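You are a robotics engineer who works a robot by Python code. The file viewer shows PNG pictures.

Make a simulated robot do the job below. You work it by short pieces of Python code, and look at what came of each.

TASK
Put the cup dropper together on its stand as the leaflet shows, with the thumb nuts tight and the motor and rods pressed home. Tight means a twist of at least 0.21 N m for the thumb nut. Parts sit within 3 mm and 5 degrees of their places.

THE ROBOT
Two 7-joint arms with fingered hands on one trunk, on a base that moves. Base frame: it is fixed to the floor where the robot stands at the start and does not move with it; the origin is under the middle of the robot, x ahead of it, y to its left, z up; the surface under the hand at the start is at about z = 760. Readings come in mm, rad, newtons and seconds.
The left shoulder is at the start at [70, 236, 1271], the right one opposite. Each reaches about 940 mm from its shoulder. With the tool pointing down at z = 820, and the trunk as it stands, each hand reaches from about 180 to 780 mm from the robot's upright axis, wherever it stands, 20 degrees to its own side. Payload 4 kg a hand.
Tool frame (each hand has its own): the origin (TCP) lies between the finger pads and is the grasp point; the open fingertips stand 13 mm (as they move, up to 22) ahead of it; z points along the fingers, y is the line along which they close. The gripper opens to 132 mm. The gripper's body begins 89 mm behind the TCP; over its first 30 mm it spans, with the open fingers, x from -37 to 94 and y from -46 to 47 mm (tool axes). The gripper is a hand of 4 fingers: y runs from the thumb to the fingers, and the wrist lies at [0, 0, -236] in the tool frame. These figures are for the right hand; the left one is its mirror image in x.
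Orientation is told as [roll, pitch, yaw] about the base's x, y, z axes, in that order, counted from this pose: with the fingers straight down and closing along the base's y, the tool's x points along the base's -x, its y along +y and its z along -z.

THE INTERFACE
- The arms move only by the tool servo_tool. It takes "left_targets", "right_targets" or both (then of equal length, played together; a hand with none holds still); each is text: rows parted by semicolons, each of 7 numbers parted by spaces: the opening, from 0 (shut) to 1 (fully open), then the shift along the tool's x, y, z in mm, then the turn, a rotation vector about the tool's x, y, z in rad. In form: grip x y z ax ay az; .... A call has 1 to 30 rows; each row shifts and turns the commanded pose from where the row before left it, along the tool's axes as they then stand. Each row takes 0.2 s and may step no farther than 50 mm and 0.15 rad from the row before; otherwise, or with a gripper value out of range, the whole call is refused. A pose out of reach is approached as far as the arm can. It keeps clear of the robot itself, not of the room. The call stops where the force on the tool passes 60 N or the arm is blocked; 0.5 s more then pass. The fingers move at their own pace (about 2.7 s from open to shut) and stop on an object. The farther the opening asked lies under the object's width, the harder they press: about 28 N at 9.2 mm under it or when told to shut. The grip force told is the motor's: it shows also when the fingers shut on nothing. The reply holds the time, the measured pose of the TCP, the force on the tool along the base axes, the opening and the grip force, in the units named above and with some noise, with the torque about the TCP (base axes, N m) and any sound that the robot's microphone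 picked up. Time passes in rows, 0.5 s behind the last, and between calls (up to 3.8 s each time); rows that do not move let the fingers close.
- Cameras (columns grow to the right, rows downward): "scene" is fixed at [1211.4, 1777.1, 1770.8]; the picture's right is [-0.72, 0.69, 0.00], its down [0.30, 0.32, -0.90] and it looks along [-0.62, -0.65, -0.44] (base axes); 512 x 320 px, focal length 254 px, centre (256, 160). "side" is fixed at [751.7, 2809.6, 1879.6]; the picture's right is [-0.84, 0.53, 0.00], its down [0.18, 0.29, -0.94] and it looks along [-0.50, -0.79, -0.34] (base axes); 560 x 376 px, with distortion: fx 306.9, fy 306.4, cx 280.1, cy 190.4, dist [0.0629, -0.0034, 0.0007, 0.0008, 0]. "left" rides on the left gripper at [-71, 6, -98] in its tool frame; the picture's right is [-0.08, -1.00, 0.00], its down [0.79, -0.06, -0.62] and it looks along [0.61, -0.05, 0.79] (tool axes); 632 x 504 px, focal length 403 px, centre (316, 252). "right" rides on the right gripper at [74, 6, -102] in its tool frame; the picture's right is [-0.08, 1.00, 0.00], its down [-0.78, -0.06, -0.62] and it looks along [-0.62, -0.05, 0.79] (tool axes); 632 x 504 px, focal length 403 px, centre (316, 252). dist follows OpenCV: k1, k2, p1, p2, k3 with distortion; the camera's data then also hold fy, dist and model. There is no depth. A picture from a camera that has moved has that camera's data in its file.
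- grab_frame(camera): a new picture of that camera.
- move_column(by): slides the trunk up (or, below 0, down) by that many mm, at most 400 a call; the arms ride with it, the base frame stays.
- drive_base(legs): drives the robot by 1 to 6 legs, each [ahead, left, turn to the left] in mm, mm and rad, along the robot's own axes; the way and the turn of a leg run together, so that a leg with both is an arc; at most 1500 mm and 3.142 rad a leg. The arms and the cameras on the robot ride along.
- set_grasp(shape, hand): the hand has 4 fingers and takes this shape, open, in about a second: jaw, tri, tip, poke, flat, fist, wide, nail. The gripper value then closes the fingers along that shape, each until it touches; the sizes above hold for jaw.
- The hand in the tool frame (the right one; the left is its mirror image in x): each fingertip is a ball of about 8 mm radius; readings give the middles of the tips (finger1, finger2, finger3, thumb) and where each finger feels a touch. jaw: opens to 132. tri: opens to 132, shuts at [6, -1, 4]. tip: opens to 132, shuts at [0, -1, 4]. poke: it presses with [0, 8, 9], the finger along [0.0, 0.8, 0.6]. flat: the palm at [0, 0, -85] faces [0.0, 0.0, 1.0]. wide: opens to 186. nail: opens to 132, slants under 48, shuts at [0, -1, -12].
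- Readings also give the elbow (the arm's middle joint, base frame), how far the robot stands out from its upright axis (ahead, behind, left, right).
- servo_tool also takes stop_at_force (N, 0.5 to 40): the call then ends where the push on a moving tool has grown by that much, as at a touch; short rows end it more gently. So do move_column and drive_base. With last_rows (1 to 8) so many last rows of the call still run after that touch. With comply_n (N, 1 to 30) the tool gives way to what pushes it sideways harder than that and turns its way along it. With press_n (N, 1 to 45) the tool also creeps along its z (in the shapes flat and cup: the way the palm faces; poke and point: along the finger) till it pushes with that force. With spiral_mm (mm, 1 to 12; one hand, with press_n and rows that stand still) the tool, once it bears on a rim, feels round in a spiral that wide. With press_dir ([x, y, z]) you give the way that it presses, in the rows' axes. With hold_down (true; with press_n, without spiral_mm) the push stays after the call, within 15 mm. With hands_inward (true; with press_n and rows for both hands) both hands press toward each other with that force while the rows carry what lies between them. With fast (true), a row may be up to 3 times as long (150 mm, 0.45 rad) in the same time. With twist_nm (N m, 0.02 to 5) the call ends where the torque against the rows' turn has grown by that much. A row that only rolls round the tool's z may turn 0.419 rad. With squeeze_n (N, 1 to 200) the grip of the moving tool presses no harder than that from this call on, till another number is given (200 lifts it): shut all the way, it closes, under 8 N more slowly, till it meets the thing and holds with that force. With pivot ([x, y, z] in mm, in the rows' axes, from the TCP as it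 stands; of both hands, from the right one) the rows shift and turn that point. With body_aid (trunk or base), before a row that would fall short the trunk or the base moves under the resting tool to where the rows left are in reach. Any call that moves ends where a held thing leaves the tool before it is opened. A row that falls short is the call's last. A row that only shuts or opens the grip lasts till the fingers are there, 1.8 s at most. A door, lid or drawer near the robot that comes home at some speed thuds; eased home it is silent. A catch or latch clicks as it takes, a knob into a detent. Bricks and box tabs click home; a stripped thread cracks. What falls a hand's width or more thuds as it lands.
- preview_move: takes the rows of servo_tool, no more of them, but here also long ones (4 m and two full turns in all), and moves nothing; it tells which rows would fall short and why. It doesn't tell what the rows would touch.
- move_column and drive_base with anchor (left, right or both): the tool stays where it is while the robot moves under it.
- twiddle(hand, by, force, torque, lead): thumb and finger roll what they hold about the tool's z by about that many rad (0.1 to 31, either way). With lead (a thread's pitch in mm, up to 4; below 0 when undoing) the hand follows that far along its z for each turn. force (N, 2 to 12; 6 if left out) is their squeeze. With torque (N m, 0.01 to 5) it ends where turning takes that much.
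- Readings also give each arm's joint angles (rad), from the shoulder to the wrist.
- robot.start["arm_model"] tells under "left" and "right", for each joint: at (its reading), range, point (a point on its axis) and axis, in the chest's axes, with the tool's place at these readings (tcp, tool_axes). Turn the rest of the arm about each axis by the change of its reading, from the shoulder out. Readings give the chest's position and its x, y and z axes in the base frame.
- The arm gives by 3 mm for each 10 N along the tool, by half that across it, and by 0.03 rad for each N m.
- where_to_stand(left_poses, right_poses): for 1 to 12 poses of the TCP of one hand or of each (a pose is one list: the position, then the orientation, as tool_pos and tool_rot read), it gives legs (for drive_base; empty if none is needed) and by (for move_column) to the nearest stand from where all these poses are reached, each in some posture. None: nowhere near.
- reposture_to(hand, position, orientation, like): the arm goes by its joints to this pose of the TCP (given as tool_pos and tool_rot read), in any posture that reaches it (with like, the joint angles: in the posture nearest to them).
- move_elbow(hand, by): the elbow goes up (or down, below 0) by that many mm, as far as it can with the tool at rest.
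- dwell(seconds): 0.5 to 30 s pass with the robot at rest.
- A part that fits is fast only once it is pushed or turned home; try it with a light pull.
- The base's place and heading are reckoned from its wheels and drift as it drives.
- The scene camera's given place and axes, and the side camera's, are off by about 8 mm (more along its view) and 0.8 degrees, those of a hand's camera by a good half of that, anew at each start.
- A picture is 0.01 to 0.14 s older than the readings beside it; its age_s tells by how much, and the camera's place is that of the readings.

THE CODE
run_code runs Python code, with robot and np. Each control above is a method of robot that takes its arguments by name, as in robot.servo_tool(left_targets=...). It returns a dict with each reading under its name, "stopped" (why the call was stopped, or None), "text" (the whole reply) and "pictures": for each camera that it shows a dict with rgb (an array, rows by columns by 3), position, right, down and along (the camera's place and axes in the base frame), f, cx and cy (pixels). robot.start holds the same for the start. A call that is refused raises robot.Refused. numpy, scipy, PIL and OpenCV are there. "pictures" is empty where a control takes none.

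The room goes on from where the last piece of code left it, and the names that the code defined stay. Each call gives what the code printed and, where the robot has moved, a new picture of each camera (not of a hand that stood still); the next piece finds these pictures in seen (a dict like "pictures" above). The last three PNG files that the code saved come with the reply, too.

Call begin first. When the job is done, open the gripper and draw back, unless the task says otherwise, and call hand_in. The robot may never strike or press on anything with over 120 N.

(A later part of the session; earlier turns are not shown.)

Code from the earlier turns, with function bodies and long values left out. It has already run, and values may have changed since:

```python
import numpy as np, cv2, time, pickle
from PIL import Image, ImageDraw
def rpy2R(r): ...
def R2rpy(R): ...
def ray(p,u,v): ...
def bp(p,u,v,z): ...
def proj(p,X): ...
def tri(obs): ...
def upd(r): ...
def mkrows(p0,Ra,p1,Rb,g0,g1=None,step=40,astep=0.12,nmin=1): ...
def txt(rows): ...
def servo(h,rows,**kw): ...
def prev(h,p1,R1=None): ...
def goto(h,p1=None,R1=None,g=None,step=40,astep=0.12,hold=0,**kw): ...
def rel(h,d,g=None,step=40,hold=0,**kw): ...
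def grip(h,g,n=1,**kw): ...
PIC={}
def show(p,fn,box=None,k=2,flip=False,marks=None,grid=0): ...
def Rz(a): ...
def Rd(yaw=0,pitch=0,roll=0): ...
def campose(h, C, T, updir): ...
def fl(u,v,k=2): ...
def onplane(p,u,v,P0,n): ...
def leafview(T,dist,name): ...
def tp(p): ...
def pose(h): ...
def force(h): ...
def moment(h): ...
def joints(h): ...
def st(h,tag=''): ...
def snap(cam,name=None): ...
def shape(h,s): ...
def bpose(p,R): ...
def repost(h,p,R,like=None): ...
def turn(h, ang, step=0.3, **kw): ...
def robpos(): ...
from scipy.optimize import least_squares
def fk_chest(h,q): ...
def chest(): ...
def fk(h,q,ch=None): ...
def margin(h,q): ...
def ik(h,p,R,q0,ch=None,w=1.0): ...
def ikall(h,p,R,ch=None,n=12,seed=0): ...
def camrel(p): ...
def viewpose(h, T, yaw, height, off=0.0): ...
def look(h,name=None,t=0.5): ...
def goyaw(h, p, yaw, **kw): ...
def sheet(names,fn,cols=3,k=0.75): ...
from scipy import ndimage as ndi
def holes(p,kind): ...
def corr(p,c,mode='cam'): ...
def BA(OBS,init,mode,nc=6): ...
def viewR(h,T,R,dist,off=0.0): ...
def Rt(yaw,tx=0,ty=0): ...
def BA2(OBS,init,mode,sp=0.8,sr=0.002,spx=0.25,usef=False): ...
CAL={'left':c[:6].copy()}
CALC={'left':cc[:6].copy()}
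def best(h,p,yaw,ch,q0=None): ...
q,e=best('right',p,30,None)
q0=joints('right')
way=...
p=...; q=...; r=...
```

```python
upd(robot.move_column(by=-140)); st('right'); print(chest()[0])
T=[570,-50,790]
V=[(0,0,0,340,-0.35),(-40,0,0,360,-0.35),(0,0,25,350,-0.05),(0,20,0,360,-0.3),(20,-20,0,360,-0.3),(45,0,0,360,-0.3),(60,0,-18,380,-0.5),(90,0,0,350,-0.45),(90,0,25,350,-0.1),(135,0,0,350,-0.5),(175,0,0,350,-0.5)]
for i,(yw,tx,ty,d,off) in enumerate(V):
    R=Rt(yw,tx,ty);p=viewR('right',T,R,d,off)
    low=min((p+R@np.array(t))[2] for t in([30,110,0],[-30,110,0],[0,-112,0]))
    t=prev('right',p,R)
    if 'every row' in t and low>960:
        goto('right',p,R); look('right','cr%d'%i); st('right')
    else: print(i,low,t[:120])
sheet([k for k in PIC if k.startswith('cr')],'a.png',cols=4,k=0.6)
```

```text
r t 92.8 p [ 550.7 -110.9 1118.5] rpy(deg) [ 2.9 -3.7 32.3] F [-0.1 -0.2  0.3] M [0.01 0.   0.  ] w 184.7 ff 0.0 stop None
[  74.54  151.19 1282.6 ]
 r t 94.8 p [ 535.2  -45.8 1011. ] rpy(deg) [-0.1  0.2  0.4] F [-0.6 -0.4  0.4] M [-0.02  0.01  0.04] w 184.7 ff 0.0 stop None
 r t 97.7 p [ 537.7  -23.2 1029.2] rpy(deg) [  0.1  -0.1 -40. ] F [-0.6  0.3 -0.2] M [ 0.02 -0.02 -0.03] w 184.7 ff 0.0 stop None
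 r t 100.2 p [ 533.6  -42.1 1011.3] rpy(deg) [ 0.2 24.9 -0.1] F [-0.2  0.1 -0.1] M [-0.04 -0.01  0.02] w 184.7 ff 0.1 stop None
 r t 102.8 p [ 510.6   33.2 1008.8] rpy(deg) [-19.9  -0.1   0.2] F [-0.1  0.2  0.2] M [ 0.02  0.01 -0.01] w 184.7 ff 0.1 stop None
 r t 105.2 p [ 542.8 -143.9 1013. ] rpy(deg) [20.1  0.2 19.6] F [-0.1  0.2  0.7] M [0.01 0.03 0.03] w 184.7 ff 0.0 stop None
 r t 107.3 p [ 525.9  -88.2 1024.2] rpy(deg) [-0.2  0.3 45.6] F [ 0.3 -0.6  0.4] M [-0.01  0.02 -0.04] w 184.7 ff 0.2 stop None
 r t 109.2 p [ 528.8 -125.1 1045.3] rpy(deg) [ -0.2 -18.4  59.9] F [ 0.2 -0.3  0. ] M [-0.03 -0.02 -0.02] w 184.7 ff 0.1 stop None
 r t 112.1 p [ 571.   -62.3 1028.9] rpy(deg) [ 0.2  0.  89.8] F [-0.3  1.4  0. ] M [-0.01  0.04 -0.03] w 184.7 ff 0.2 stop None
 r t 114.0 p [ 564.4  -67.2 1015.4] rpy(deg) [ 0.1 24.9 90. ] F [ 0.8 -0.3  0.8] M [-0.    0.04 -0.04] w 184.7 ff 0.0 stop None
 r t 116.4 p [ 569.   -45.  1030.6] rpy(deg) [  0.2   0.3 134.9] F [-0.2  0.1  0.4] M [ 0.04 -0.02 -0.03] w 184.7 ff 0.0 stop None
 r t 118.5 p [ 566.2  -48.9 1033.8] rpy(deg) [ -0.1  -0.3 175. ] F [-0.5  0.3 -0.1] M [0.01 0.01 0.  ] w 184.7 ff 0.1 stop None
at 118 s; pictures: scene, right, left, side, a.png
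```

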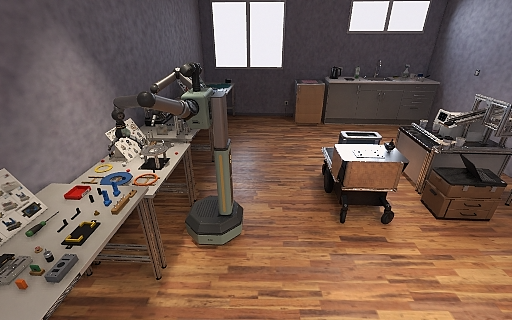

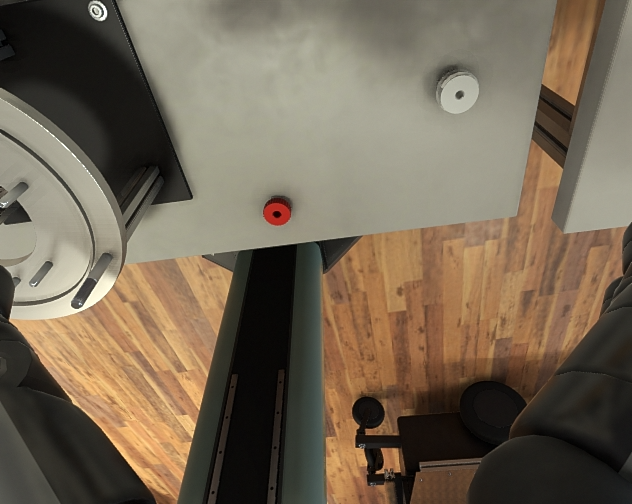

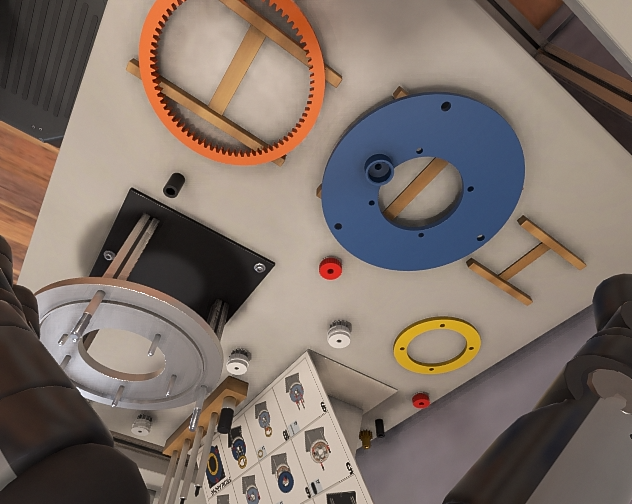

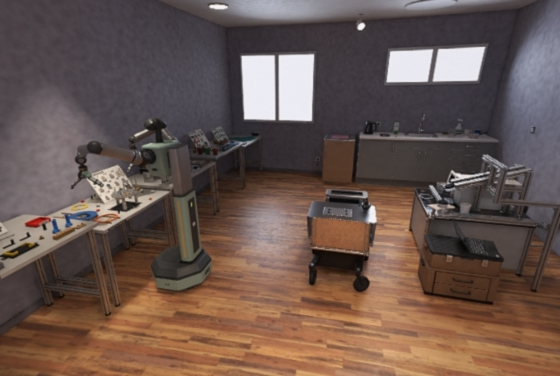

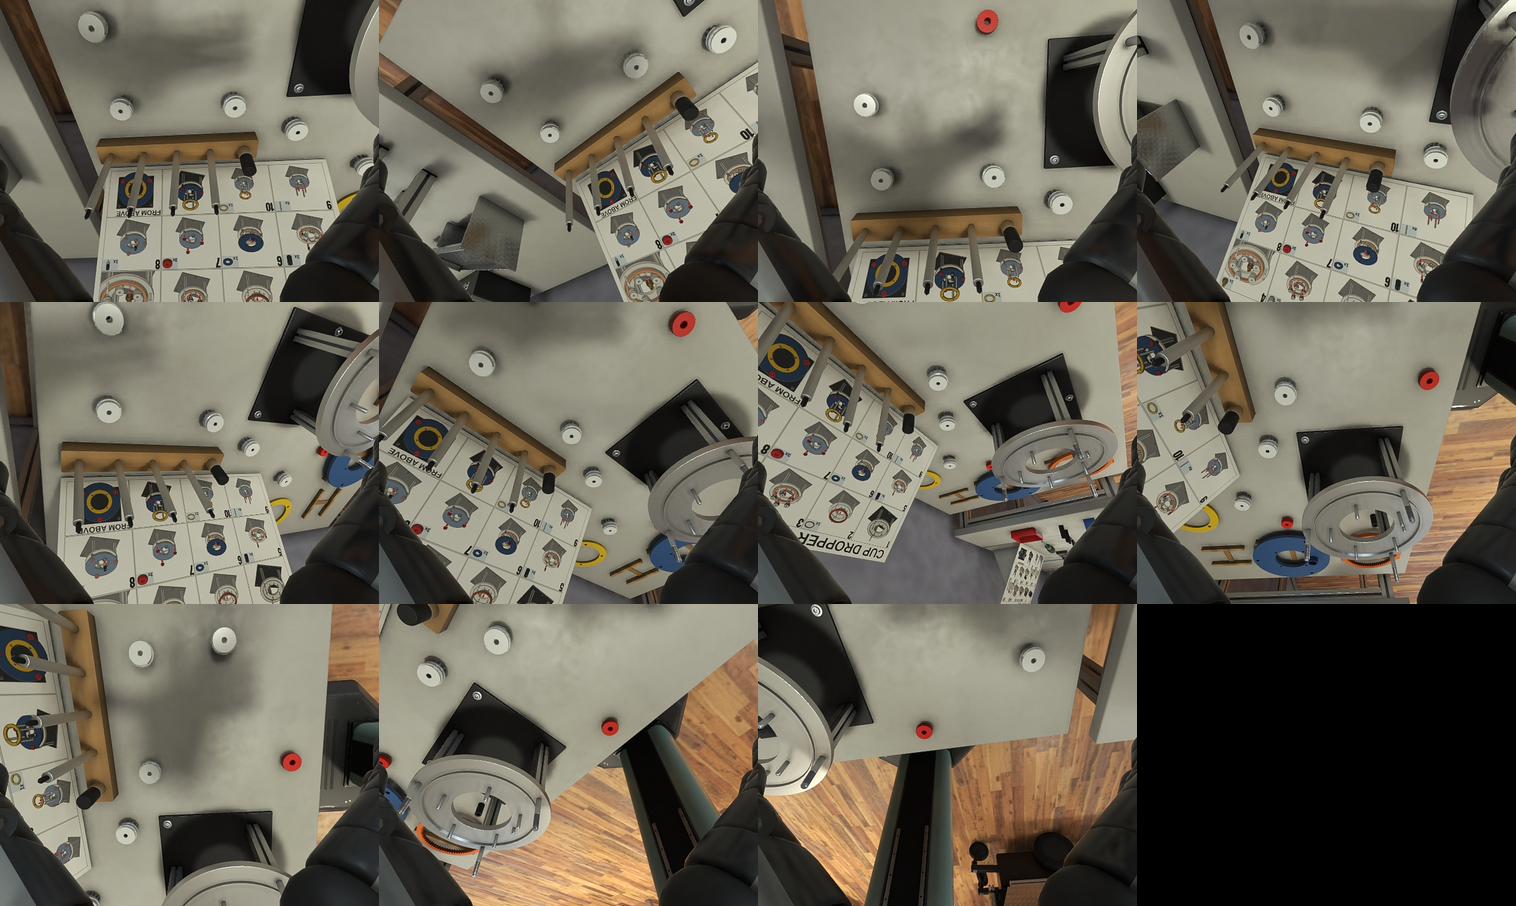

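```python
def rect(p,C,half,res=4.0,z=None):
    # top-down view on the plane z=C[2]; picture up = +X, left = +Y
    n=int(2*half*res);g=(np.arange(n)+0.5)/res-half
    XX=C[0]-g[:,None]+0*g[None,:];YY=C[1]-g[None,:]+0*g[:,None]
    uv=proj(p,np.stack([XX,YY,np.full_like(XX,C[2])],-1))-0.5
    return cv2.remap(p['rgb'],uv[...,0].astype(np.float32),uv[...,1].astype(np.float32),cv2.INTER_CUBIC)
def darkspot(p,X,r=3.0,ro=9.0,search=14,ch=None,res=4.0):
    uv=proj(p,X)
    if not(12<uv[0]<620 and 12<uv[1]<492): return None
    half=search+ro+2;im=rect(p,X,half,res).astype(np.float32);g=im.mean(2) if ch is None else im[...,ch]
    n=int(ro*res);yy,xx=np.mgrid[-n:n+1,-n:n+1]/res;rr=np.hypot(xx,yy)
    k1=(rr<r).astype(np.float32);k2=((rr>r+1.2)&(rr<ro)).astype(np.float32);k1/=k1.sum();k2/=k2.sum()
    m2=cv2.filter2D(g,-1,k2);sd=np.sqrt(np.maximum(cv2.filter2D(g*g,-1,k2)-m2**2,0))
    sc=m2-cv2.filter2D(g,-1,k1)-2*sd
    b=int((ro+2)*res);sc[:b]=sc[-b:]=-999;sc[:,:b]=sc[:,-b:]=-999
    i,j=np.unravel_index(sc.argmax(),sc.shape)
    if sc[i,j]<20: return None
    w=np.clip((m2[i,j]-g[i-n:i+n+1,j-n:j+n+1])/m2[i,j]-0.06,0,0.25)*(rr<r+2.5)
    di=(w*yy).sum()/w.sum();dj=(w*xx).sum()/w.sum()
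    P_=np.array([X[0]-((i+0.5)/res-half+di),X[1]-((j+0.5)/res-half+dj),X[2]])
    return proj(p,P_),P_,sc[i,j]
p=PIC['cr2']
initR={}
for n,(u,v,z) in dict(g0=(866,104,788),g1=(881,179,788),g2=(993,176,788),g3=(1061,203,788),n0=(987,21,770)).items(): initR[n]=bp(p,(u-758)/0.6,v/0.6,z)
initR['g4']=np.array([786,262,788.])
print(initR)
OBR=[]
for nm in [k for k in PIC if k.startswith('cr')]:
    for k,X in initR.items():
        d=darkspot(PIC[nm],X,ch=0)
        if d: OBR.append((nm,k,*d[0])); print(nm,k,d[1],round(d[2]),end=' | ')
    print()
for mode in('cam','tool'):
    c,E,X,res,sd,cost=BA2(OBR,initR,mode); print(mode,c[:3],np.degrees(c[3:6]),c[6]*100,'sd',sd[:3],'rms',res.std(),'cost',cost,X)
    (CAL if mode=='tool' else CALC)['right']=c[:6].copy()
    for n,e in E.items(): print('    ',n,e[:3],np.degrees(e[3:]))
```

```text
{'g0': array([ 513.75, -163.93,  788.  ]), 'g1': array([ 627.28, -157.81,  788.  ]), 'g2': array([633.23,  12.61, 788.  ]), 'g3': array([683.38, 114.82, 788.  ]), 'n0': array([415.  ,  13.82, 770.  ]), 'g4': array([786., 262., 788.])}
cr0 g0 [ 516.42 -165.36  788.  ] 86 | cr0 g1 [ 631.   -157.27  788.  ] 115 | cr0 g2 [637.02  15.24 788.  ] 133 | cr0 g3 [687.68 118.22 788.  ] 152 | 
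cr1 g0 [ 514.11 -163.84  788.  ] 90 | cr1 g1 [ 628.69 -156.    788.  ] 123 | cr1 g2 [635.16  16.32 788.  ] 87 | cr1 g3 [685.91 119.4  788.  ] 170 | 
cr2 g0 [ 515.78 -166.14  788.  ] 136 | cr2 g1 [ 630.5  -158.47  788.  ] 77 | cr2 g2 [636.58  14.4  788.  ] 126 | cr2 g3 [687.25 117.1  788.  ] 161 | cr2 n0 [415.43  14.74 770.  ] 76 | 
cr3 g0 [ 514.55 -165.28  788.  ] 109 | cr3 g1 [ 629.77 -157.86  788.  ] 134 | cr3 g2 [636.32  15.7  788.  ] 141 | cr3 g3 [687.41 118.93 788.  ] 157 | 
cr4 g0 [ 515.23 -165.09  788.  ] 93 | cr4 g1 [ 629.81 -157.72  788.  ] 125 | cr4 g2 [636.25  14.46 788.  ] 138 | cr4 g3 [686.53 116.71 788.  ] 143 | cr4 g4 [775.63 258.38 788.  ] 106 | 
cr5 g1 [ 632.18 -157.22  788.  ] 114 | cr5 g2 [638.5   15.13 788.  ] 130 | cr5 g3 [689.09 117.75 788.  ] 137 | cr5 n0 [418.29  17.49 770.  ] 91 | cr5 g4 [778.52 260.   788.  ] 113 | 
cr6 g2 [638.72  15.75 788.  ] 138 | cr6 g3 [689.3  118.15 788.  ] 137 | cr6 g4 [778.76 260.65 788.  ] 102 | 
cr7 g2 [639.42  17.39 788.  ] 128 | cr7 g3 [690.23 120.12 788.  ] 145 | cr7 n0 [417.12  19.56 770.  ] 98 | cr7 g4 [779.85 262.9  788.  ] 119 | 
cr8 g0 [ 517.54 -165.5   788.  ] 89 | cr8 g1 [ 632.57 -157.87  788.  ] 103 | cr8 g2 [638.51  14.57 788.  ] 84 | cr8 g3 [689.45 117.36 788.  ] 158 | cr8 n0 [417.09  15.8  770.  ] 106 | 
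cr9 g2 [638.07  19.43 788.  ] 131 | cr9 g3 [689.09 122.83 788.  ] 162 | cr9 n0 [414.44  20.63 770.  ] 101 | 
cr10 g0 [ 515.42 -162.21  788.  ] 119 | cr10 n0 [413.16  19.68 770.  ] 97 | 
cam [ 0.96  0.5  -5.01] [-0.16  0.21 -0.16] 1.133218562812778e-07 sd [0.71 1.12 2.59] rms 0.05821099378383058 cost 7.829249345525396 {'g0': array([ 515.57, -165.45,  787.12]), 'g1': array([ 632.35, -157.26,  786.91]), 'g2': array([638.19,  18.52, 786.7 ]), 'g3': array([689.74, 123.81, 786.35]), 'g4': array([780.17, 269.23, 787.  ]), 'n0': array([414.66,  17.06, 775.07])}
     cr0 [-0.38  0.1  -0.01] [ 0.    0.01 -0.08]
     cr1 [ 0.24 -0.27  0.52] [-0.03 -0.03 -0.02]
     cr10 [-0.09  0.22 -0.55] [ 0.02 -0.01  0.02]
     cr2 [-0.91  0.45 -0.1 ] [0.04 0.06 0.01]
     cr3 [ 0.63 -0.2  -0.3 ] [-0.   -0.01  0.07]
     cr4 [ 0.69 -0.27 -0.11] [-0.04 -0.05  0.08]
     cr5 [-0.46 -0.16  0.55] [-0.02  0.06  0.  ]
     cr6 [-0.04  0.06  0.14] [ 0.03 -0.01 -0.  ]
     cr7 [-0.27 -0.21  0.06] [-0.01  0.02 -0.  ]
     cr8 [0.37 0.68 0.31] [ 0.07 -0.03  0.01]
     cr9 [ 0.18 -0.36 -0.51] [-0.05 -0.01 -0.07]
tool [-1.12  0.15 -4.51] [-0.16  0.25 -0.11] 9.334109692144065e-07 sd [0.72 1.05 2.46] rms 0.06605873897112985 cost 8.949422803350435 {'g0': array([ 515.86, -165.49,  787.54]), 'g1': array([ 632.07, -157.18,  787.56]), 'g2': array([637.57,  17.78, 787.69]), 'g3': array([688.55, 122.39, 787.68]), 'g4': array([779.11, 268.53, 787.43]), 'n0': array([414.97,  16.24, 775.23])}
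     cr0 [-0.35 -0.3   0.32] [-0.06  0.02  0.05]
     cr1 [-0.22  0.03 -0.67] [-0.01  0.05  0.02]
     cr10 [-0.06  0.17 -0.7 ] [ 0.   -0.03 -0.01]
     cr2 [-0.14 -0.06  0.79] [ 0.04  0.01 -0.04]
     cr3 [0.48 0.56 0.  ] [ 0.06 -0.04  0.05]
     cr4 [ 0.15  0.17 -0.25] [-0.02  0.   -0.01]
     cr5 [ 0.2  -0.23 -0.44] [-0.01 -0.01 -0.1 ]
     cr6 [ 0.28 -0.24  0.23] [ 0.03 -0.05 -0.  ]
     cr7 [-0.52  0.79 -0.04] [0.04 0.04 0.05]
     cr8 [0.57 0.02 0.38] [-0.04 -0.02 -0.01]
     cr9 [-0.37 -0.93  0.35] [-0.03  0.02 -0.02]
at 118 s; pictures: none, as the robot has not moved
```

```python
def cal(p): return corr(p,CAL[p['hand']],'tool')
_look=look
def look(h,name=None,t=0.5):
    p=cal(_look(h,None,t))
    if name: PIC[name]=p
    return p
T=[505,165,880]
for i,(yw,tx,ty,d,off) in enumerate([(130,0,0,270,-0.3),(70,0,0,270,-0.3),(0,0,0,270,-0.3),(30,0,25,260,-0.1)]):
    R=Rt(yw,tx,ty);p=viewR('right',T,R,d,off)
    t=prev('right',p,R); print(p,t[:60])
    if 'every row' in t and p[2]>990:
        goto('right',p,R); look('right','st%d'%i); st('right')
show(PIC['st1'],'a.png',k=2,grid=50);show(PIC['st2'],'b.png',k=2,grid=50);show(PIC['st3'],'c.png',k=2,grid=50)
```

```text
[ 520.67  146.33 1030.36] every row is in reach
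right fingertips at the last pose, as 
 r t 120.8 p [ 520.9  148.1 1028.1] rpy(deg) [ -0.1   0.3 130.2] F [-1.   0.3 -0.3] M [-0.01 -0.02 -0.02] w 184.7 ff 0.2 stop None
[ 496.67  142.09 1030.36] every row is in reach
right fingertips at the last pose, as 
 r t 123.4 p [ 496.3  139.2 1031.4] rpy(deg) [ 0.  -0.2 70.1] F [-0.5  0.1 -0.6] M [-0.01 -0.02  0.02] w 184.7 ff 0.0 stop None
[ 480.62  165.   1030.36] every row is in reach
right fingertips at the last pose, as 
 r t 126.7 p [ 479.6  164.6 1030.5] rpy(deg) [0.2 0.3 0.2] F [0.1 0.3 0.3] M [-0.    0.01  0.  ] w 184.7 ff 0.1 stop None
[ 495.83  163.21 1014.9 ] every row is in reach
right fingertips at the last pose, as 
 r t 129.1 p [ 496.9  165.1 1013.9] rpy(deg) [-0.6 24.9 29.7] F [ 0.2  0.1 -0.7] M [-0.03 -0.01 -0.01] w 184.7 ff 0.1 stop None
at 129 s; pictures: scene, right, side, a.png, b.png, c.png
```

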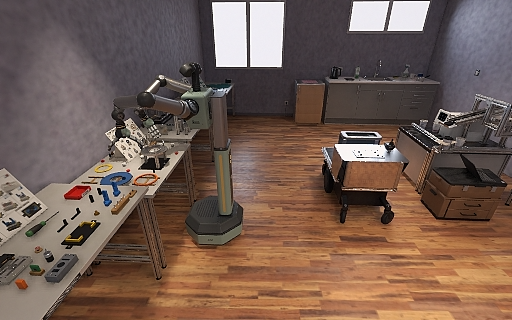

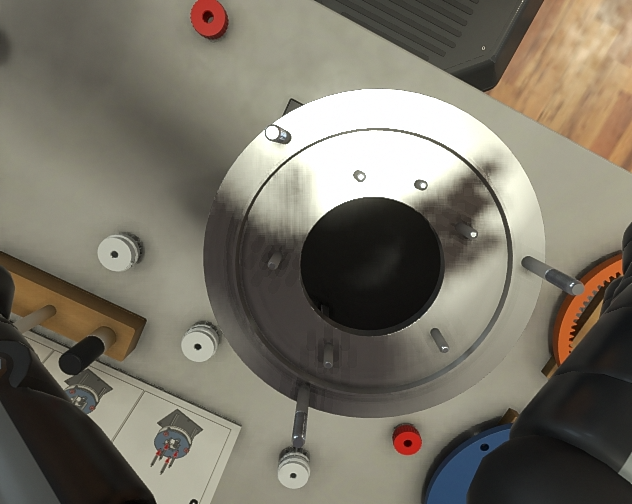

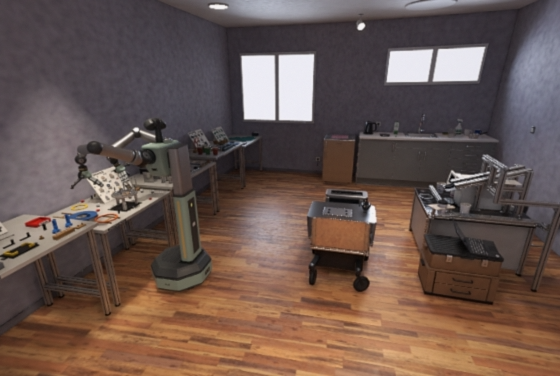

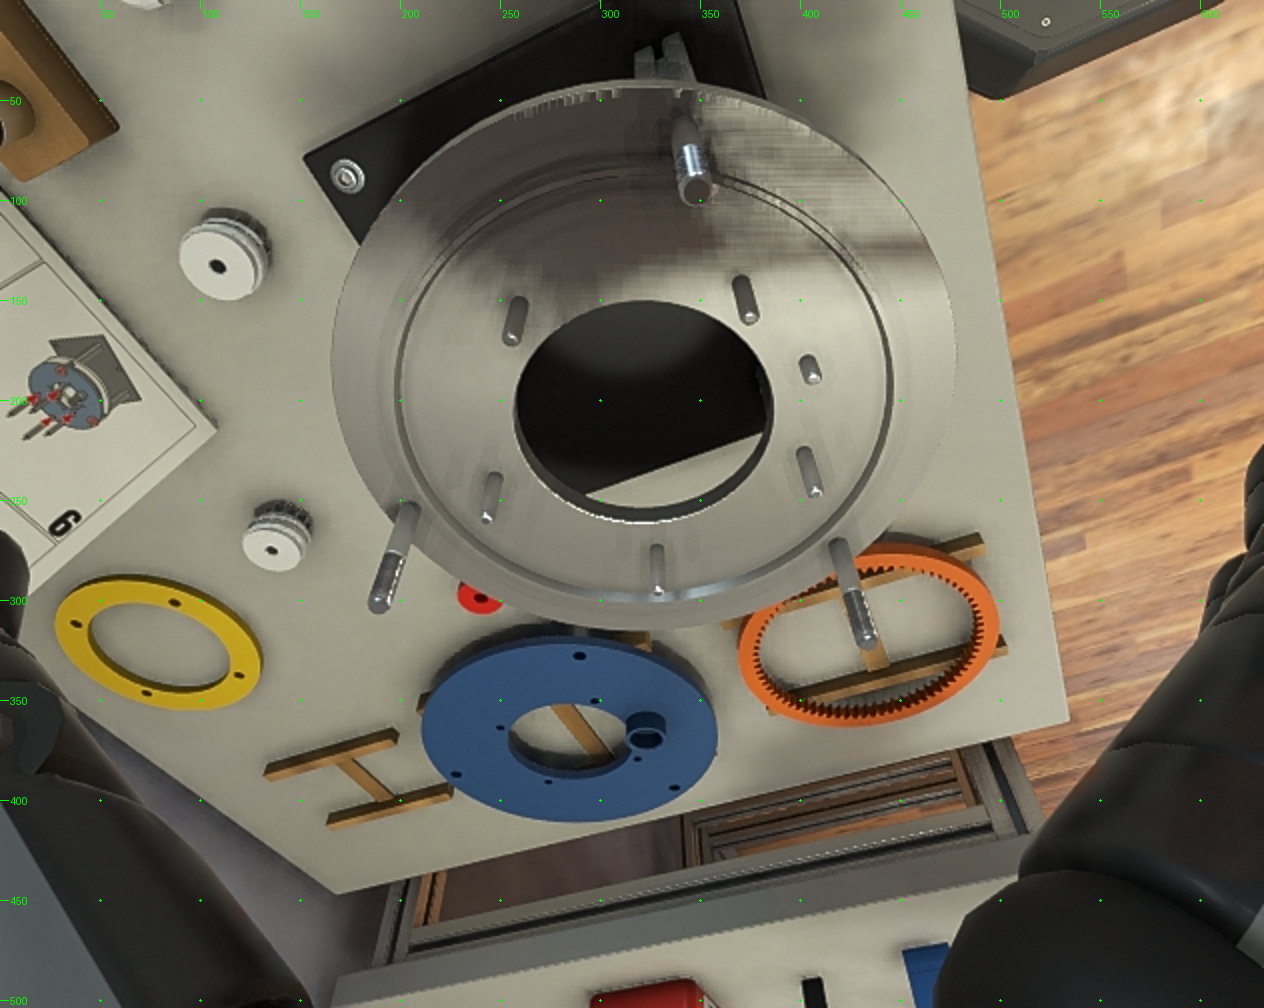

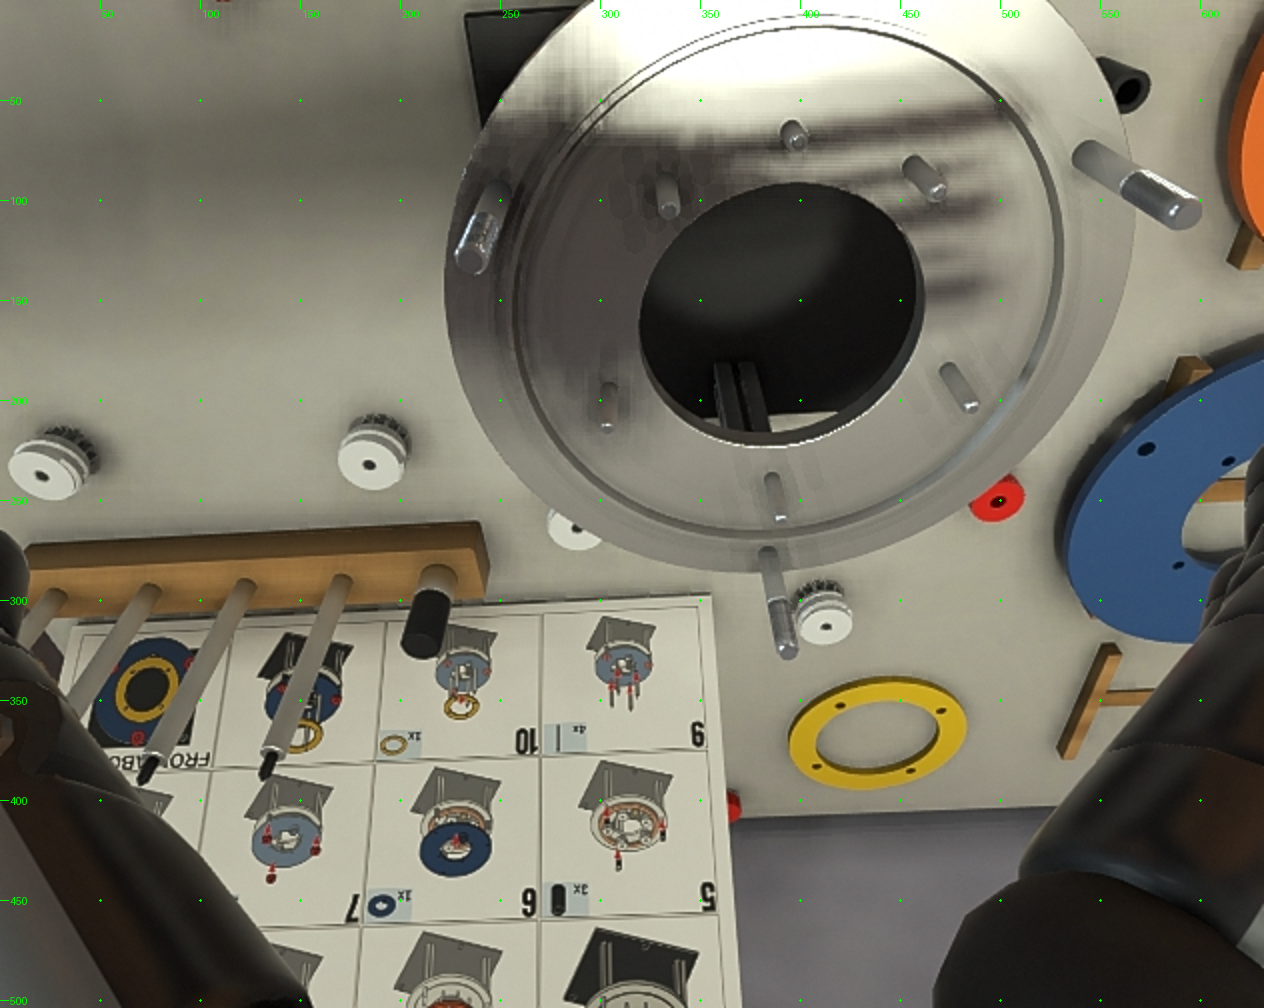

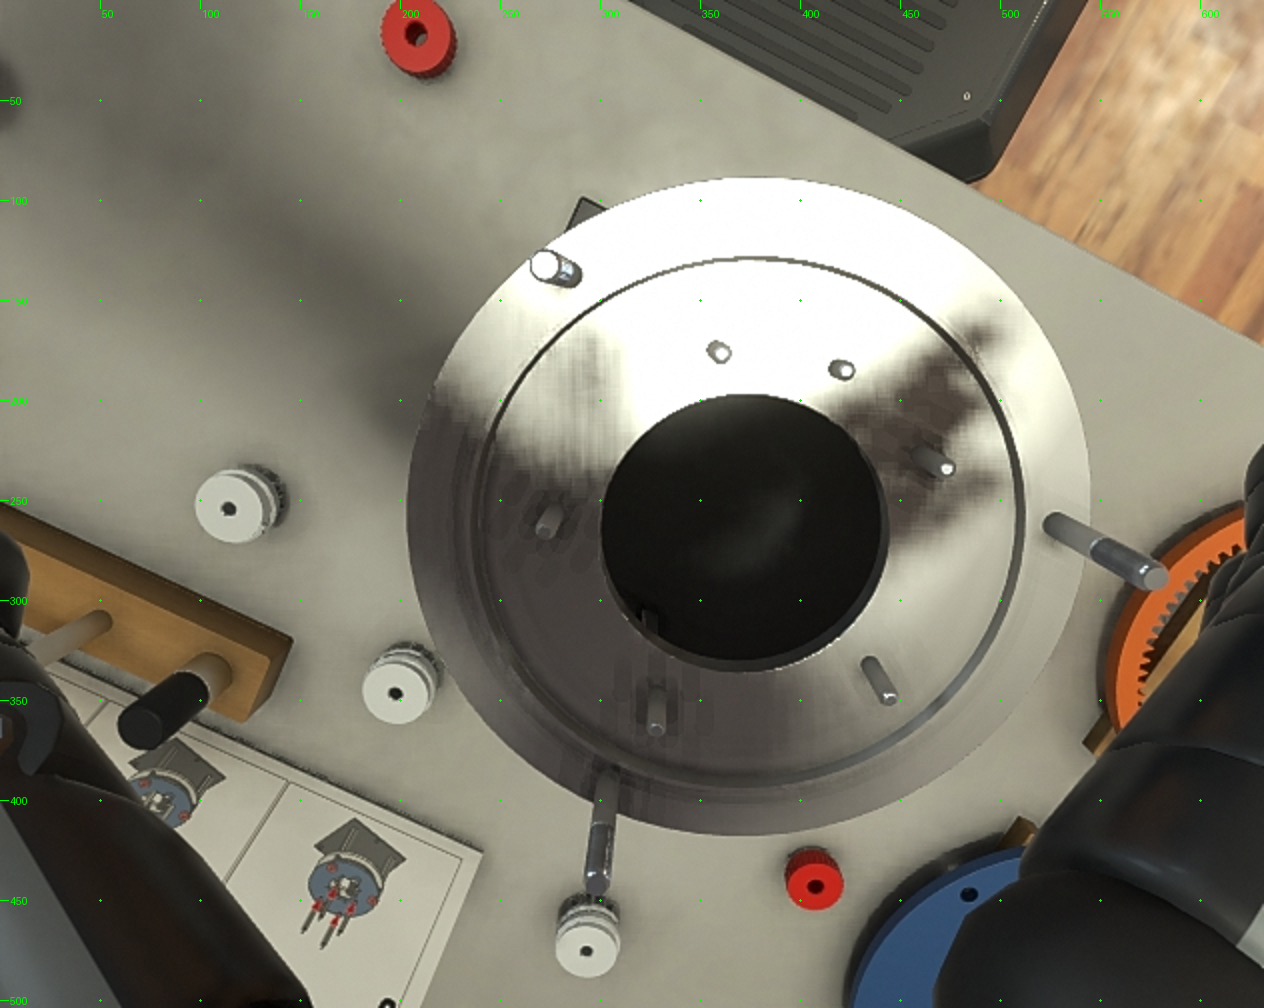

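```python
F={'sA':[(694,190),(470,261),(544,265)],'sB':[(867,640),(1186,213),(1156,578)],'sC':[(379,605),(789,651),(596,882)],
'p0':[(487,519),(781,516),(656,730)],'p1':[(658,592),(972,407),(890,698)],'p2':[(816,492),(937,193),(947,468)],'p3':[(751,318),(670,212),(722,353)],'p4':[(511,340),(607,426),(543,531)],'pp':[(814,377),(797,141),(847,370)]}
ST={}
for k,uv in F.items():
    X,e=tri([(PIC['st%d'%(i+1)],u/2,v/2) for i,(u,v) in enumerate(uv)]); ST[k]=X; print(k,X,e)
C=np.mean([ST['p%d'%i] for i in range(5)],0); print(C,np.mean([ST['s'+k] for k in 'ABC'],0))
for k,X in ST.items(): d=X-C; print(k,np.hypot(*d[:2]).round(2),np.degrees(np.arctan2(d[1],d[0])).round(2))
# pin feet
for k,uv in {'p1':[(657,549),(949,371),(870,664)],'p2':[(805,453),(913,166),(922,455)],'sB':[(838,545),(1086,154),(1054,524)]}.items(): print(k,tri([(PIC['st%d'%(i+1)],u/2,v/2) for i,(u,v) in enumerate(uv)]))
```

```text
sA [473.93 128.65 946.49] [0.31, 0.99, 1.05]
sB [474.84 298.05 944.4 ] [0.31, 0.56, 0.86]
sC [618.87 211.79 946.46] [0.36, 0.43, 0.75]
p0 [582.34 212.2  918.39] [0.47, 1.2, 0.81]
p1 [541.25 269.04 919.35] [0.46, 0.55, 0.69]
p2 [474.24 247.51 919.41] [0.28, 0.6, 0.86]
p3 [473.87 177.5  920.23] [0.3, 0.65, 0.88]
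p4 [540.67 155.21 919.11] [0.32, 1.01, 0.73]
pp [462.47 212.86 905.4 ] [0.21, 0.79, 0.99]
[522.47 212.29 919.3 ] [522.55 212.83 945.78]
sA 96.7 -120.13
sB 98.1 119.05
sC 96.39 -0.3
p0 59.86 -0.09
p1 59.78 71.69
p2 59.73 143.87
p3 59.77 -144.41
p4 59.91 -72.32
pp 60.01 179.46
p1 (array([541.29, 269.16, 895.43]), [0.27, 0.36, 0.62])
p2 (array([474.22, 248.19, 895.26]), [0.15, 0.85, 0.99])
sB (array([474.72, 296.31, 895.07]), [0.3, 0.51, 0.22])
at 129 s; pictures: none, as the robot has not moved
```

```python
goto('right',[500,-80,1060],Rd(np.radians(40)))
T=[490,520,780]
for i,(yw,tx,ty,d,off) in enumerate([(170,0,0,300,-0.3),(120,0,-25,270,-0.1),(60,0,0,300,-0.3)]):
    R=Rt(yw,tx,ty);p=viewR('left',T,R,d,off)
    t=prev('left',p,R); print(p,t[:60])
    if 'every row' in t and p[2]>880:
        goto('left',p,R); look('left','rg%d'%i); st('left')
for i,f in enumerate('abc'):
    if 'rg%d'%i in PIC: show(PIC['rg%d'%i],f+'.png',k=2,grid=50)
```

```text
[450.65 522.64 962.36] every row is in reach
left fingertips at the last pose, as n
 l t 134.0 p [449.9 522.8 962.3] rpy(deg) [  0.1  -0.2 170.1] F [ 0.4 -0.3 -0.9] M [-0.01  0.02  0.  ] w 184.6 ff 0.0 stop None
[478.04 526.81 930.06] every row is in reach
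left fingertips at the last pose, as n
 l t 136.7 p [479.4 525.8 928.9] rpy(deg) [ -0.3 -24.9 120.1] F [-0.2 -0.8 -0.6] M [0.01 0.   0.02] w 184.6 ff 0.1 stop None
[505.94 556.07 962.36] every row is in reach
left fingertips at the last pose, as n
 l t 139.9 p [507.2 555.9 962.9] rpy(deg) [ 0.2 -0.2 60. ] F [-0.3 -0.  -0.1] M [-0.01 -0.02  0.  ] w 184.6 ff 0.0 stop None
at 140 s; pictures: scene, right, left, side, a.png, b.png, c.png
```

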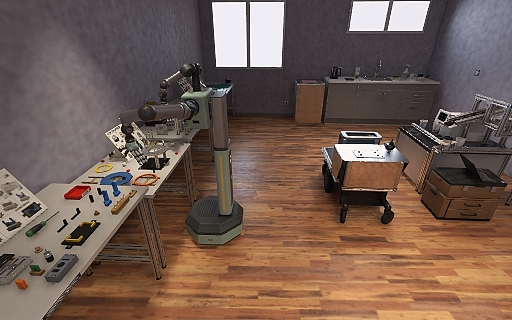

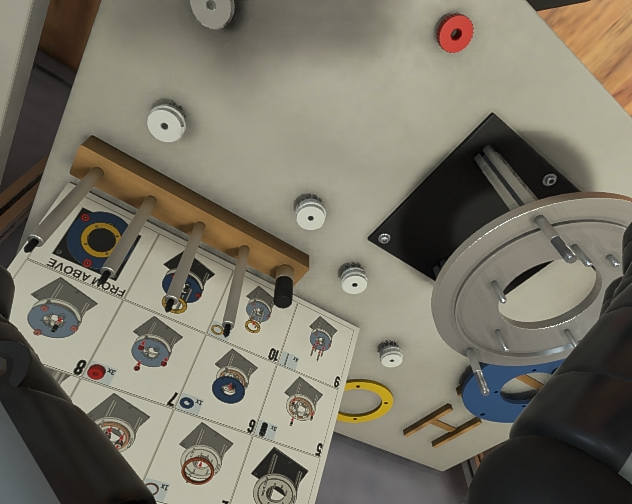

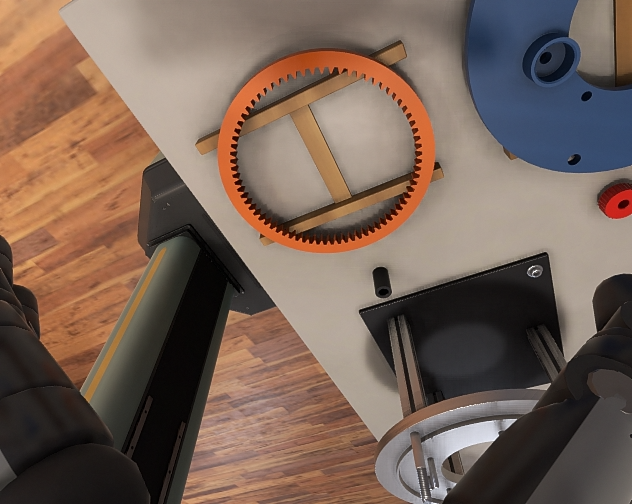

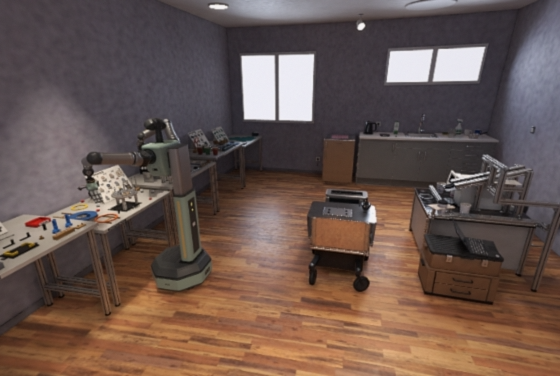

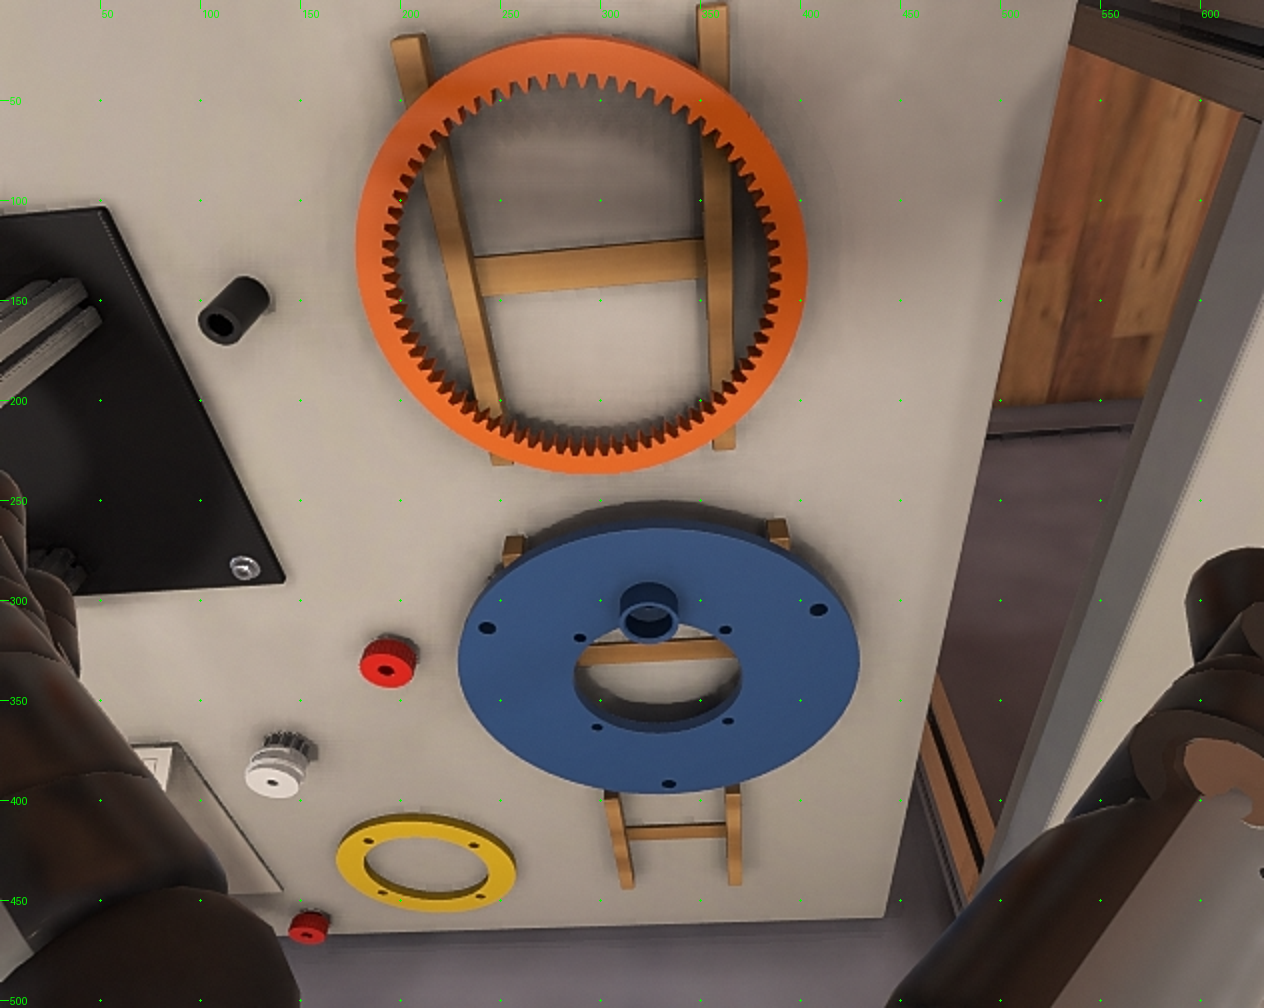

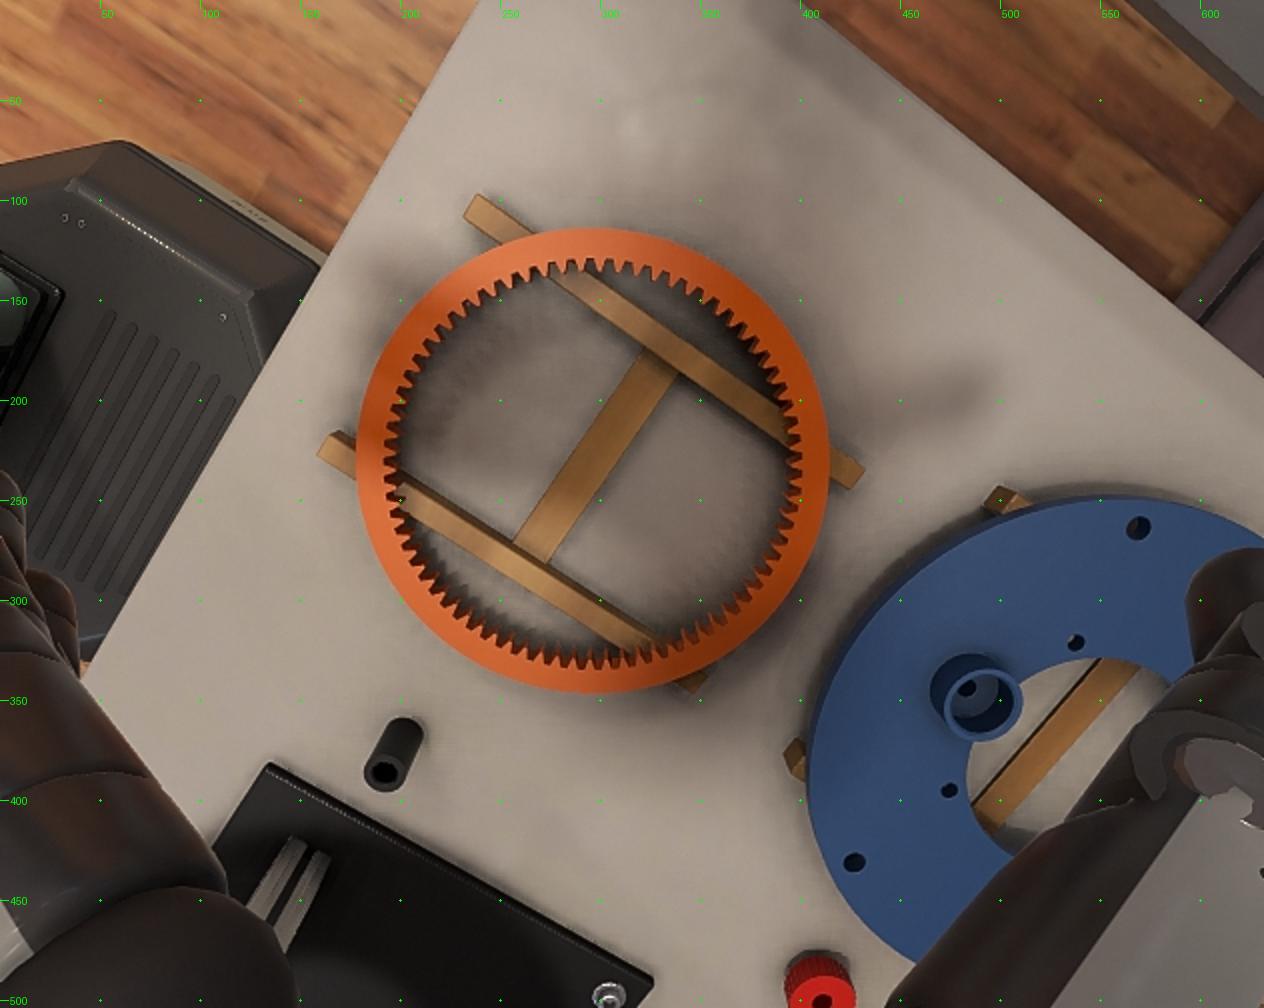

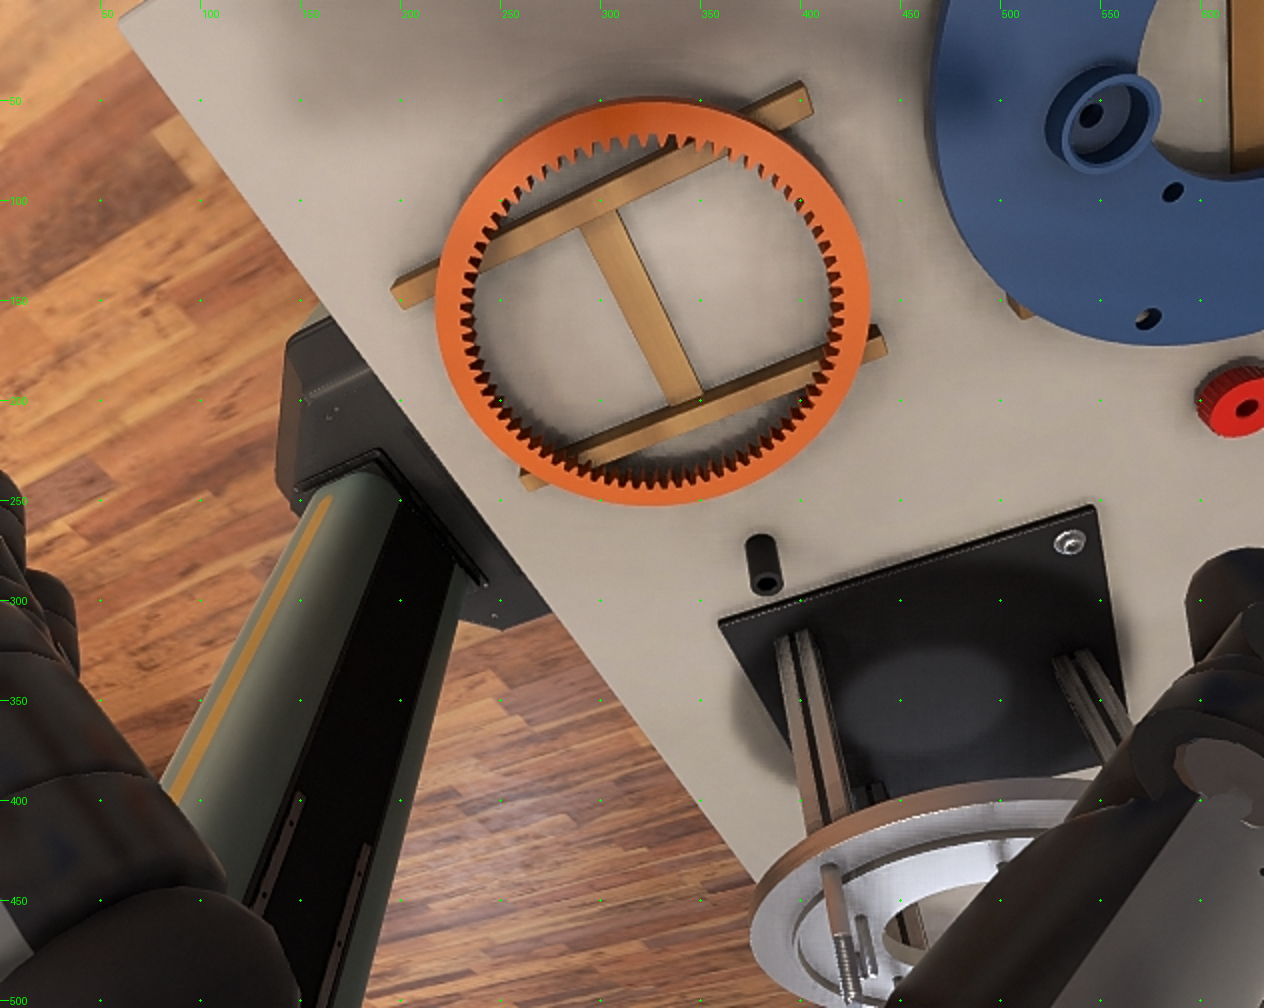

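```python
def samp(img,uv):
    uv=uv-0.5
    return ndi.map_coordinates(img,[uv[...,1],uv[...,0]],order=1,mode='nearest')
def edgepts(p,C,r,feat,sign,w=5,angs=None,ax=None,thr=3):
    # radial edge search round a circle; sign +1: feat rises outward, -1: falls, 0: any
    angs=np.radians(np.arange(0,360,3.)) if angs is None else np.radians(np.asarray(angs,float))
    img=feat(p['rgb'].astype(float));rr=r+np.arange(-w,w+1e-6,0.1)
    e1,e2=(np.array([1.,0,0]),np.array([0,1.,0])) if ax is None else ax
    P_=np.array(C)+rr[None,:,None]*(np.cos(angs)[:,None,None]*e1+np.sin(angs)[:,None,None]*e2)
    uv=proj(p,P_);s=samp(img,uv);g=ndi.gaussian_filter1d(s,4,axis=1,order=1)*10
    g=np.abs(g) if sign==0 else g*sign
    j=g.argmax(1);i=np.arange(len(j));o=uv[i,j]
    ok=(j>1)&(j<len(rr)-2)&(g[i,j]>thr)&(o[:,0]>2)&(o[:,0]<630)&(o[:,1]>2)&(o[:,1]<502)
    return o[ok],np.degrees(angs[ok])
def bpn(p,uv,z):
    d=p['along']+((uv[:,:1]-p['cx'])/p['f'])*p['right']+((uv[:,1:]-p['cy'])/p['f'])*p['down']
    return p['position']+d*((z-p['position'][2])/d[:,2:])
def fitcirc(obs,C,r,fixz=False,fixr=False):
    def f(x): return np.concatenate([np.linalg.norm(bpn(p,uv,C[2] if fixz else x[2])[:,:2]-x[:2],axis=1)-(r if fixr else x[3]) for p,uv in obs])
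    s=least_squares(f,[*C,r],loss='cauchy',f_scale=0.3)
    return np.array([s.x[0],s.x[1],C[2] if fixz else s.x[2]]),(r if fixr else s.x[3]),np.median(np.abs(s.fun))
orange=lambda a:a[...,0]-a[...,2]
def farangs(p,C,r,margin=0.0):
    # angles at which the top outer edge of a cylinder is the silhouette
    a=np.arange(0,360,3.);n=np.stack([np.cos(np.radians(a)),np.sin(np.radians(a))],1)
    return a[((p['position'][:2]-(np.array(C)[:2]+r*n))*n).sum(1)<-margin]
C=bp(PIC['rg1'],296,230,782);r=84
for it in range(3):
    obs=[(PIC[k],edgepts(PIC[k],C,r,orange,-1,w=5 if it==0 else 2,angs=farangs(PIC[k],C,r))[0]) for k in('rg0','rg1','rg2')]
    C,r,e=fitcirc(obs,C,r);print(C,r,e)
RING0=(C.copy(),r)
for o in obs: print(fitcirc([o],C,r,fixz=True))
Image.fromarray(rect(PIC['rg1'],C,100,5)).save('a.png')
Image.fromarray(rect(PIC['st1'],[522.5,212.3,897],115,5)).save('b.png')
print('spacer',tri([(PIC['rg0'],110,162),(PIC['rg1'],192,386),(PIC['rg2'],383.5,291)]))
print('H end top',tri([(PIC['rg1'],158.5,225.5),(PIC['rg0'],195.7,20)]))
```

```text
[486.94 501.12 781.08] 84.15657552244284 0.35888731014254205
[487.87 500.29 781.05] 84.34290480694987 0.22568755832125476
[488.2  500.11 781.2 ] 84.43668216595015 0.1986520258532991
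(array([488.37, 499.99, 781.2 ]), np.float64(84.48490817645867), np.float64(0.0635996151781768))
(array([487.24, 500.79, 781.2 ]), np.float64(84.03725447792002), np.float64(0.054036184417824984))
(array([488.25, 500.09, 781.2 ]), np.float64(84.36534195769781), np.float64(0.08512190950398235))
spacer (array([484.46, 360.76, 785.75]), [0.93, 1.35, 0.58])
H end top (array([399.73, 450.29, 772.5 ]), [1.19, 1.19])
at 140 s; pictures: a.png, b.png
```

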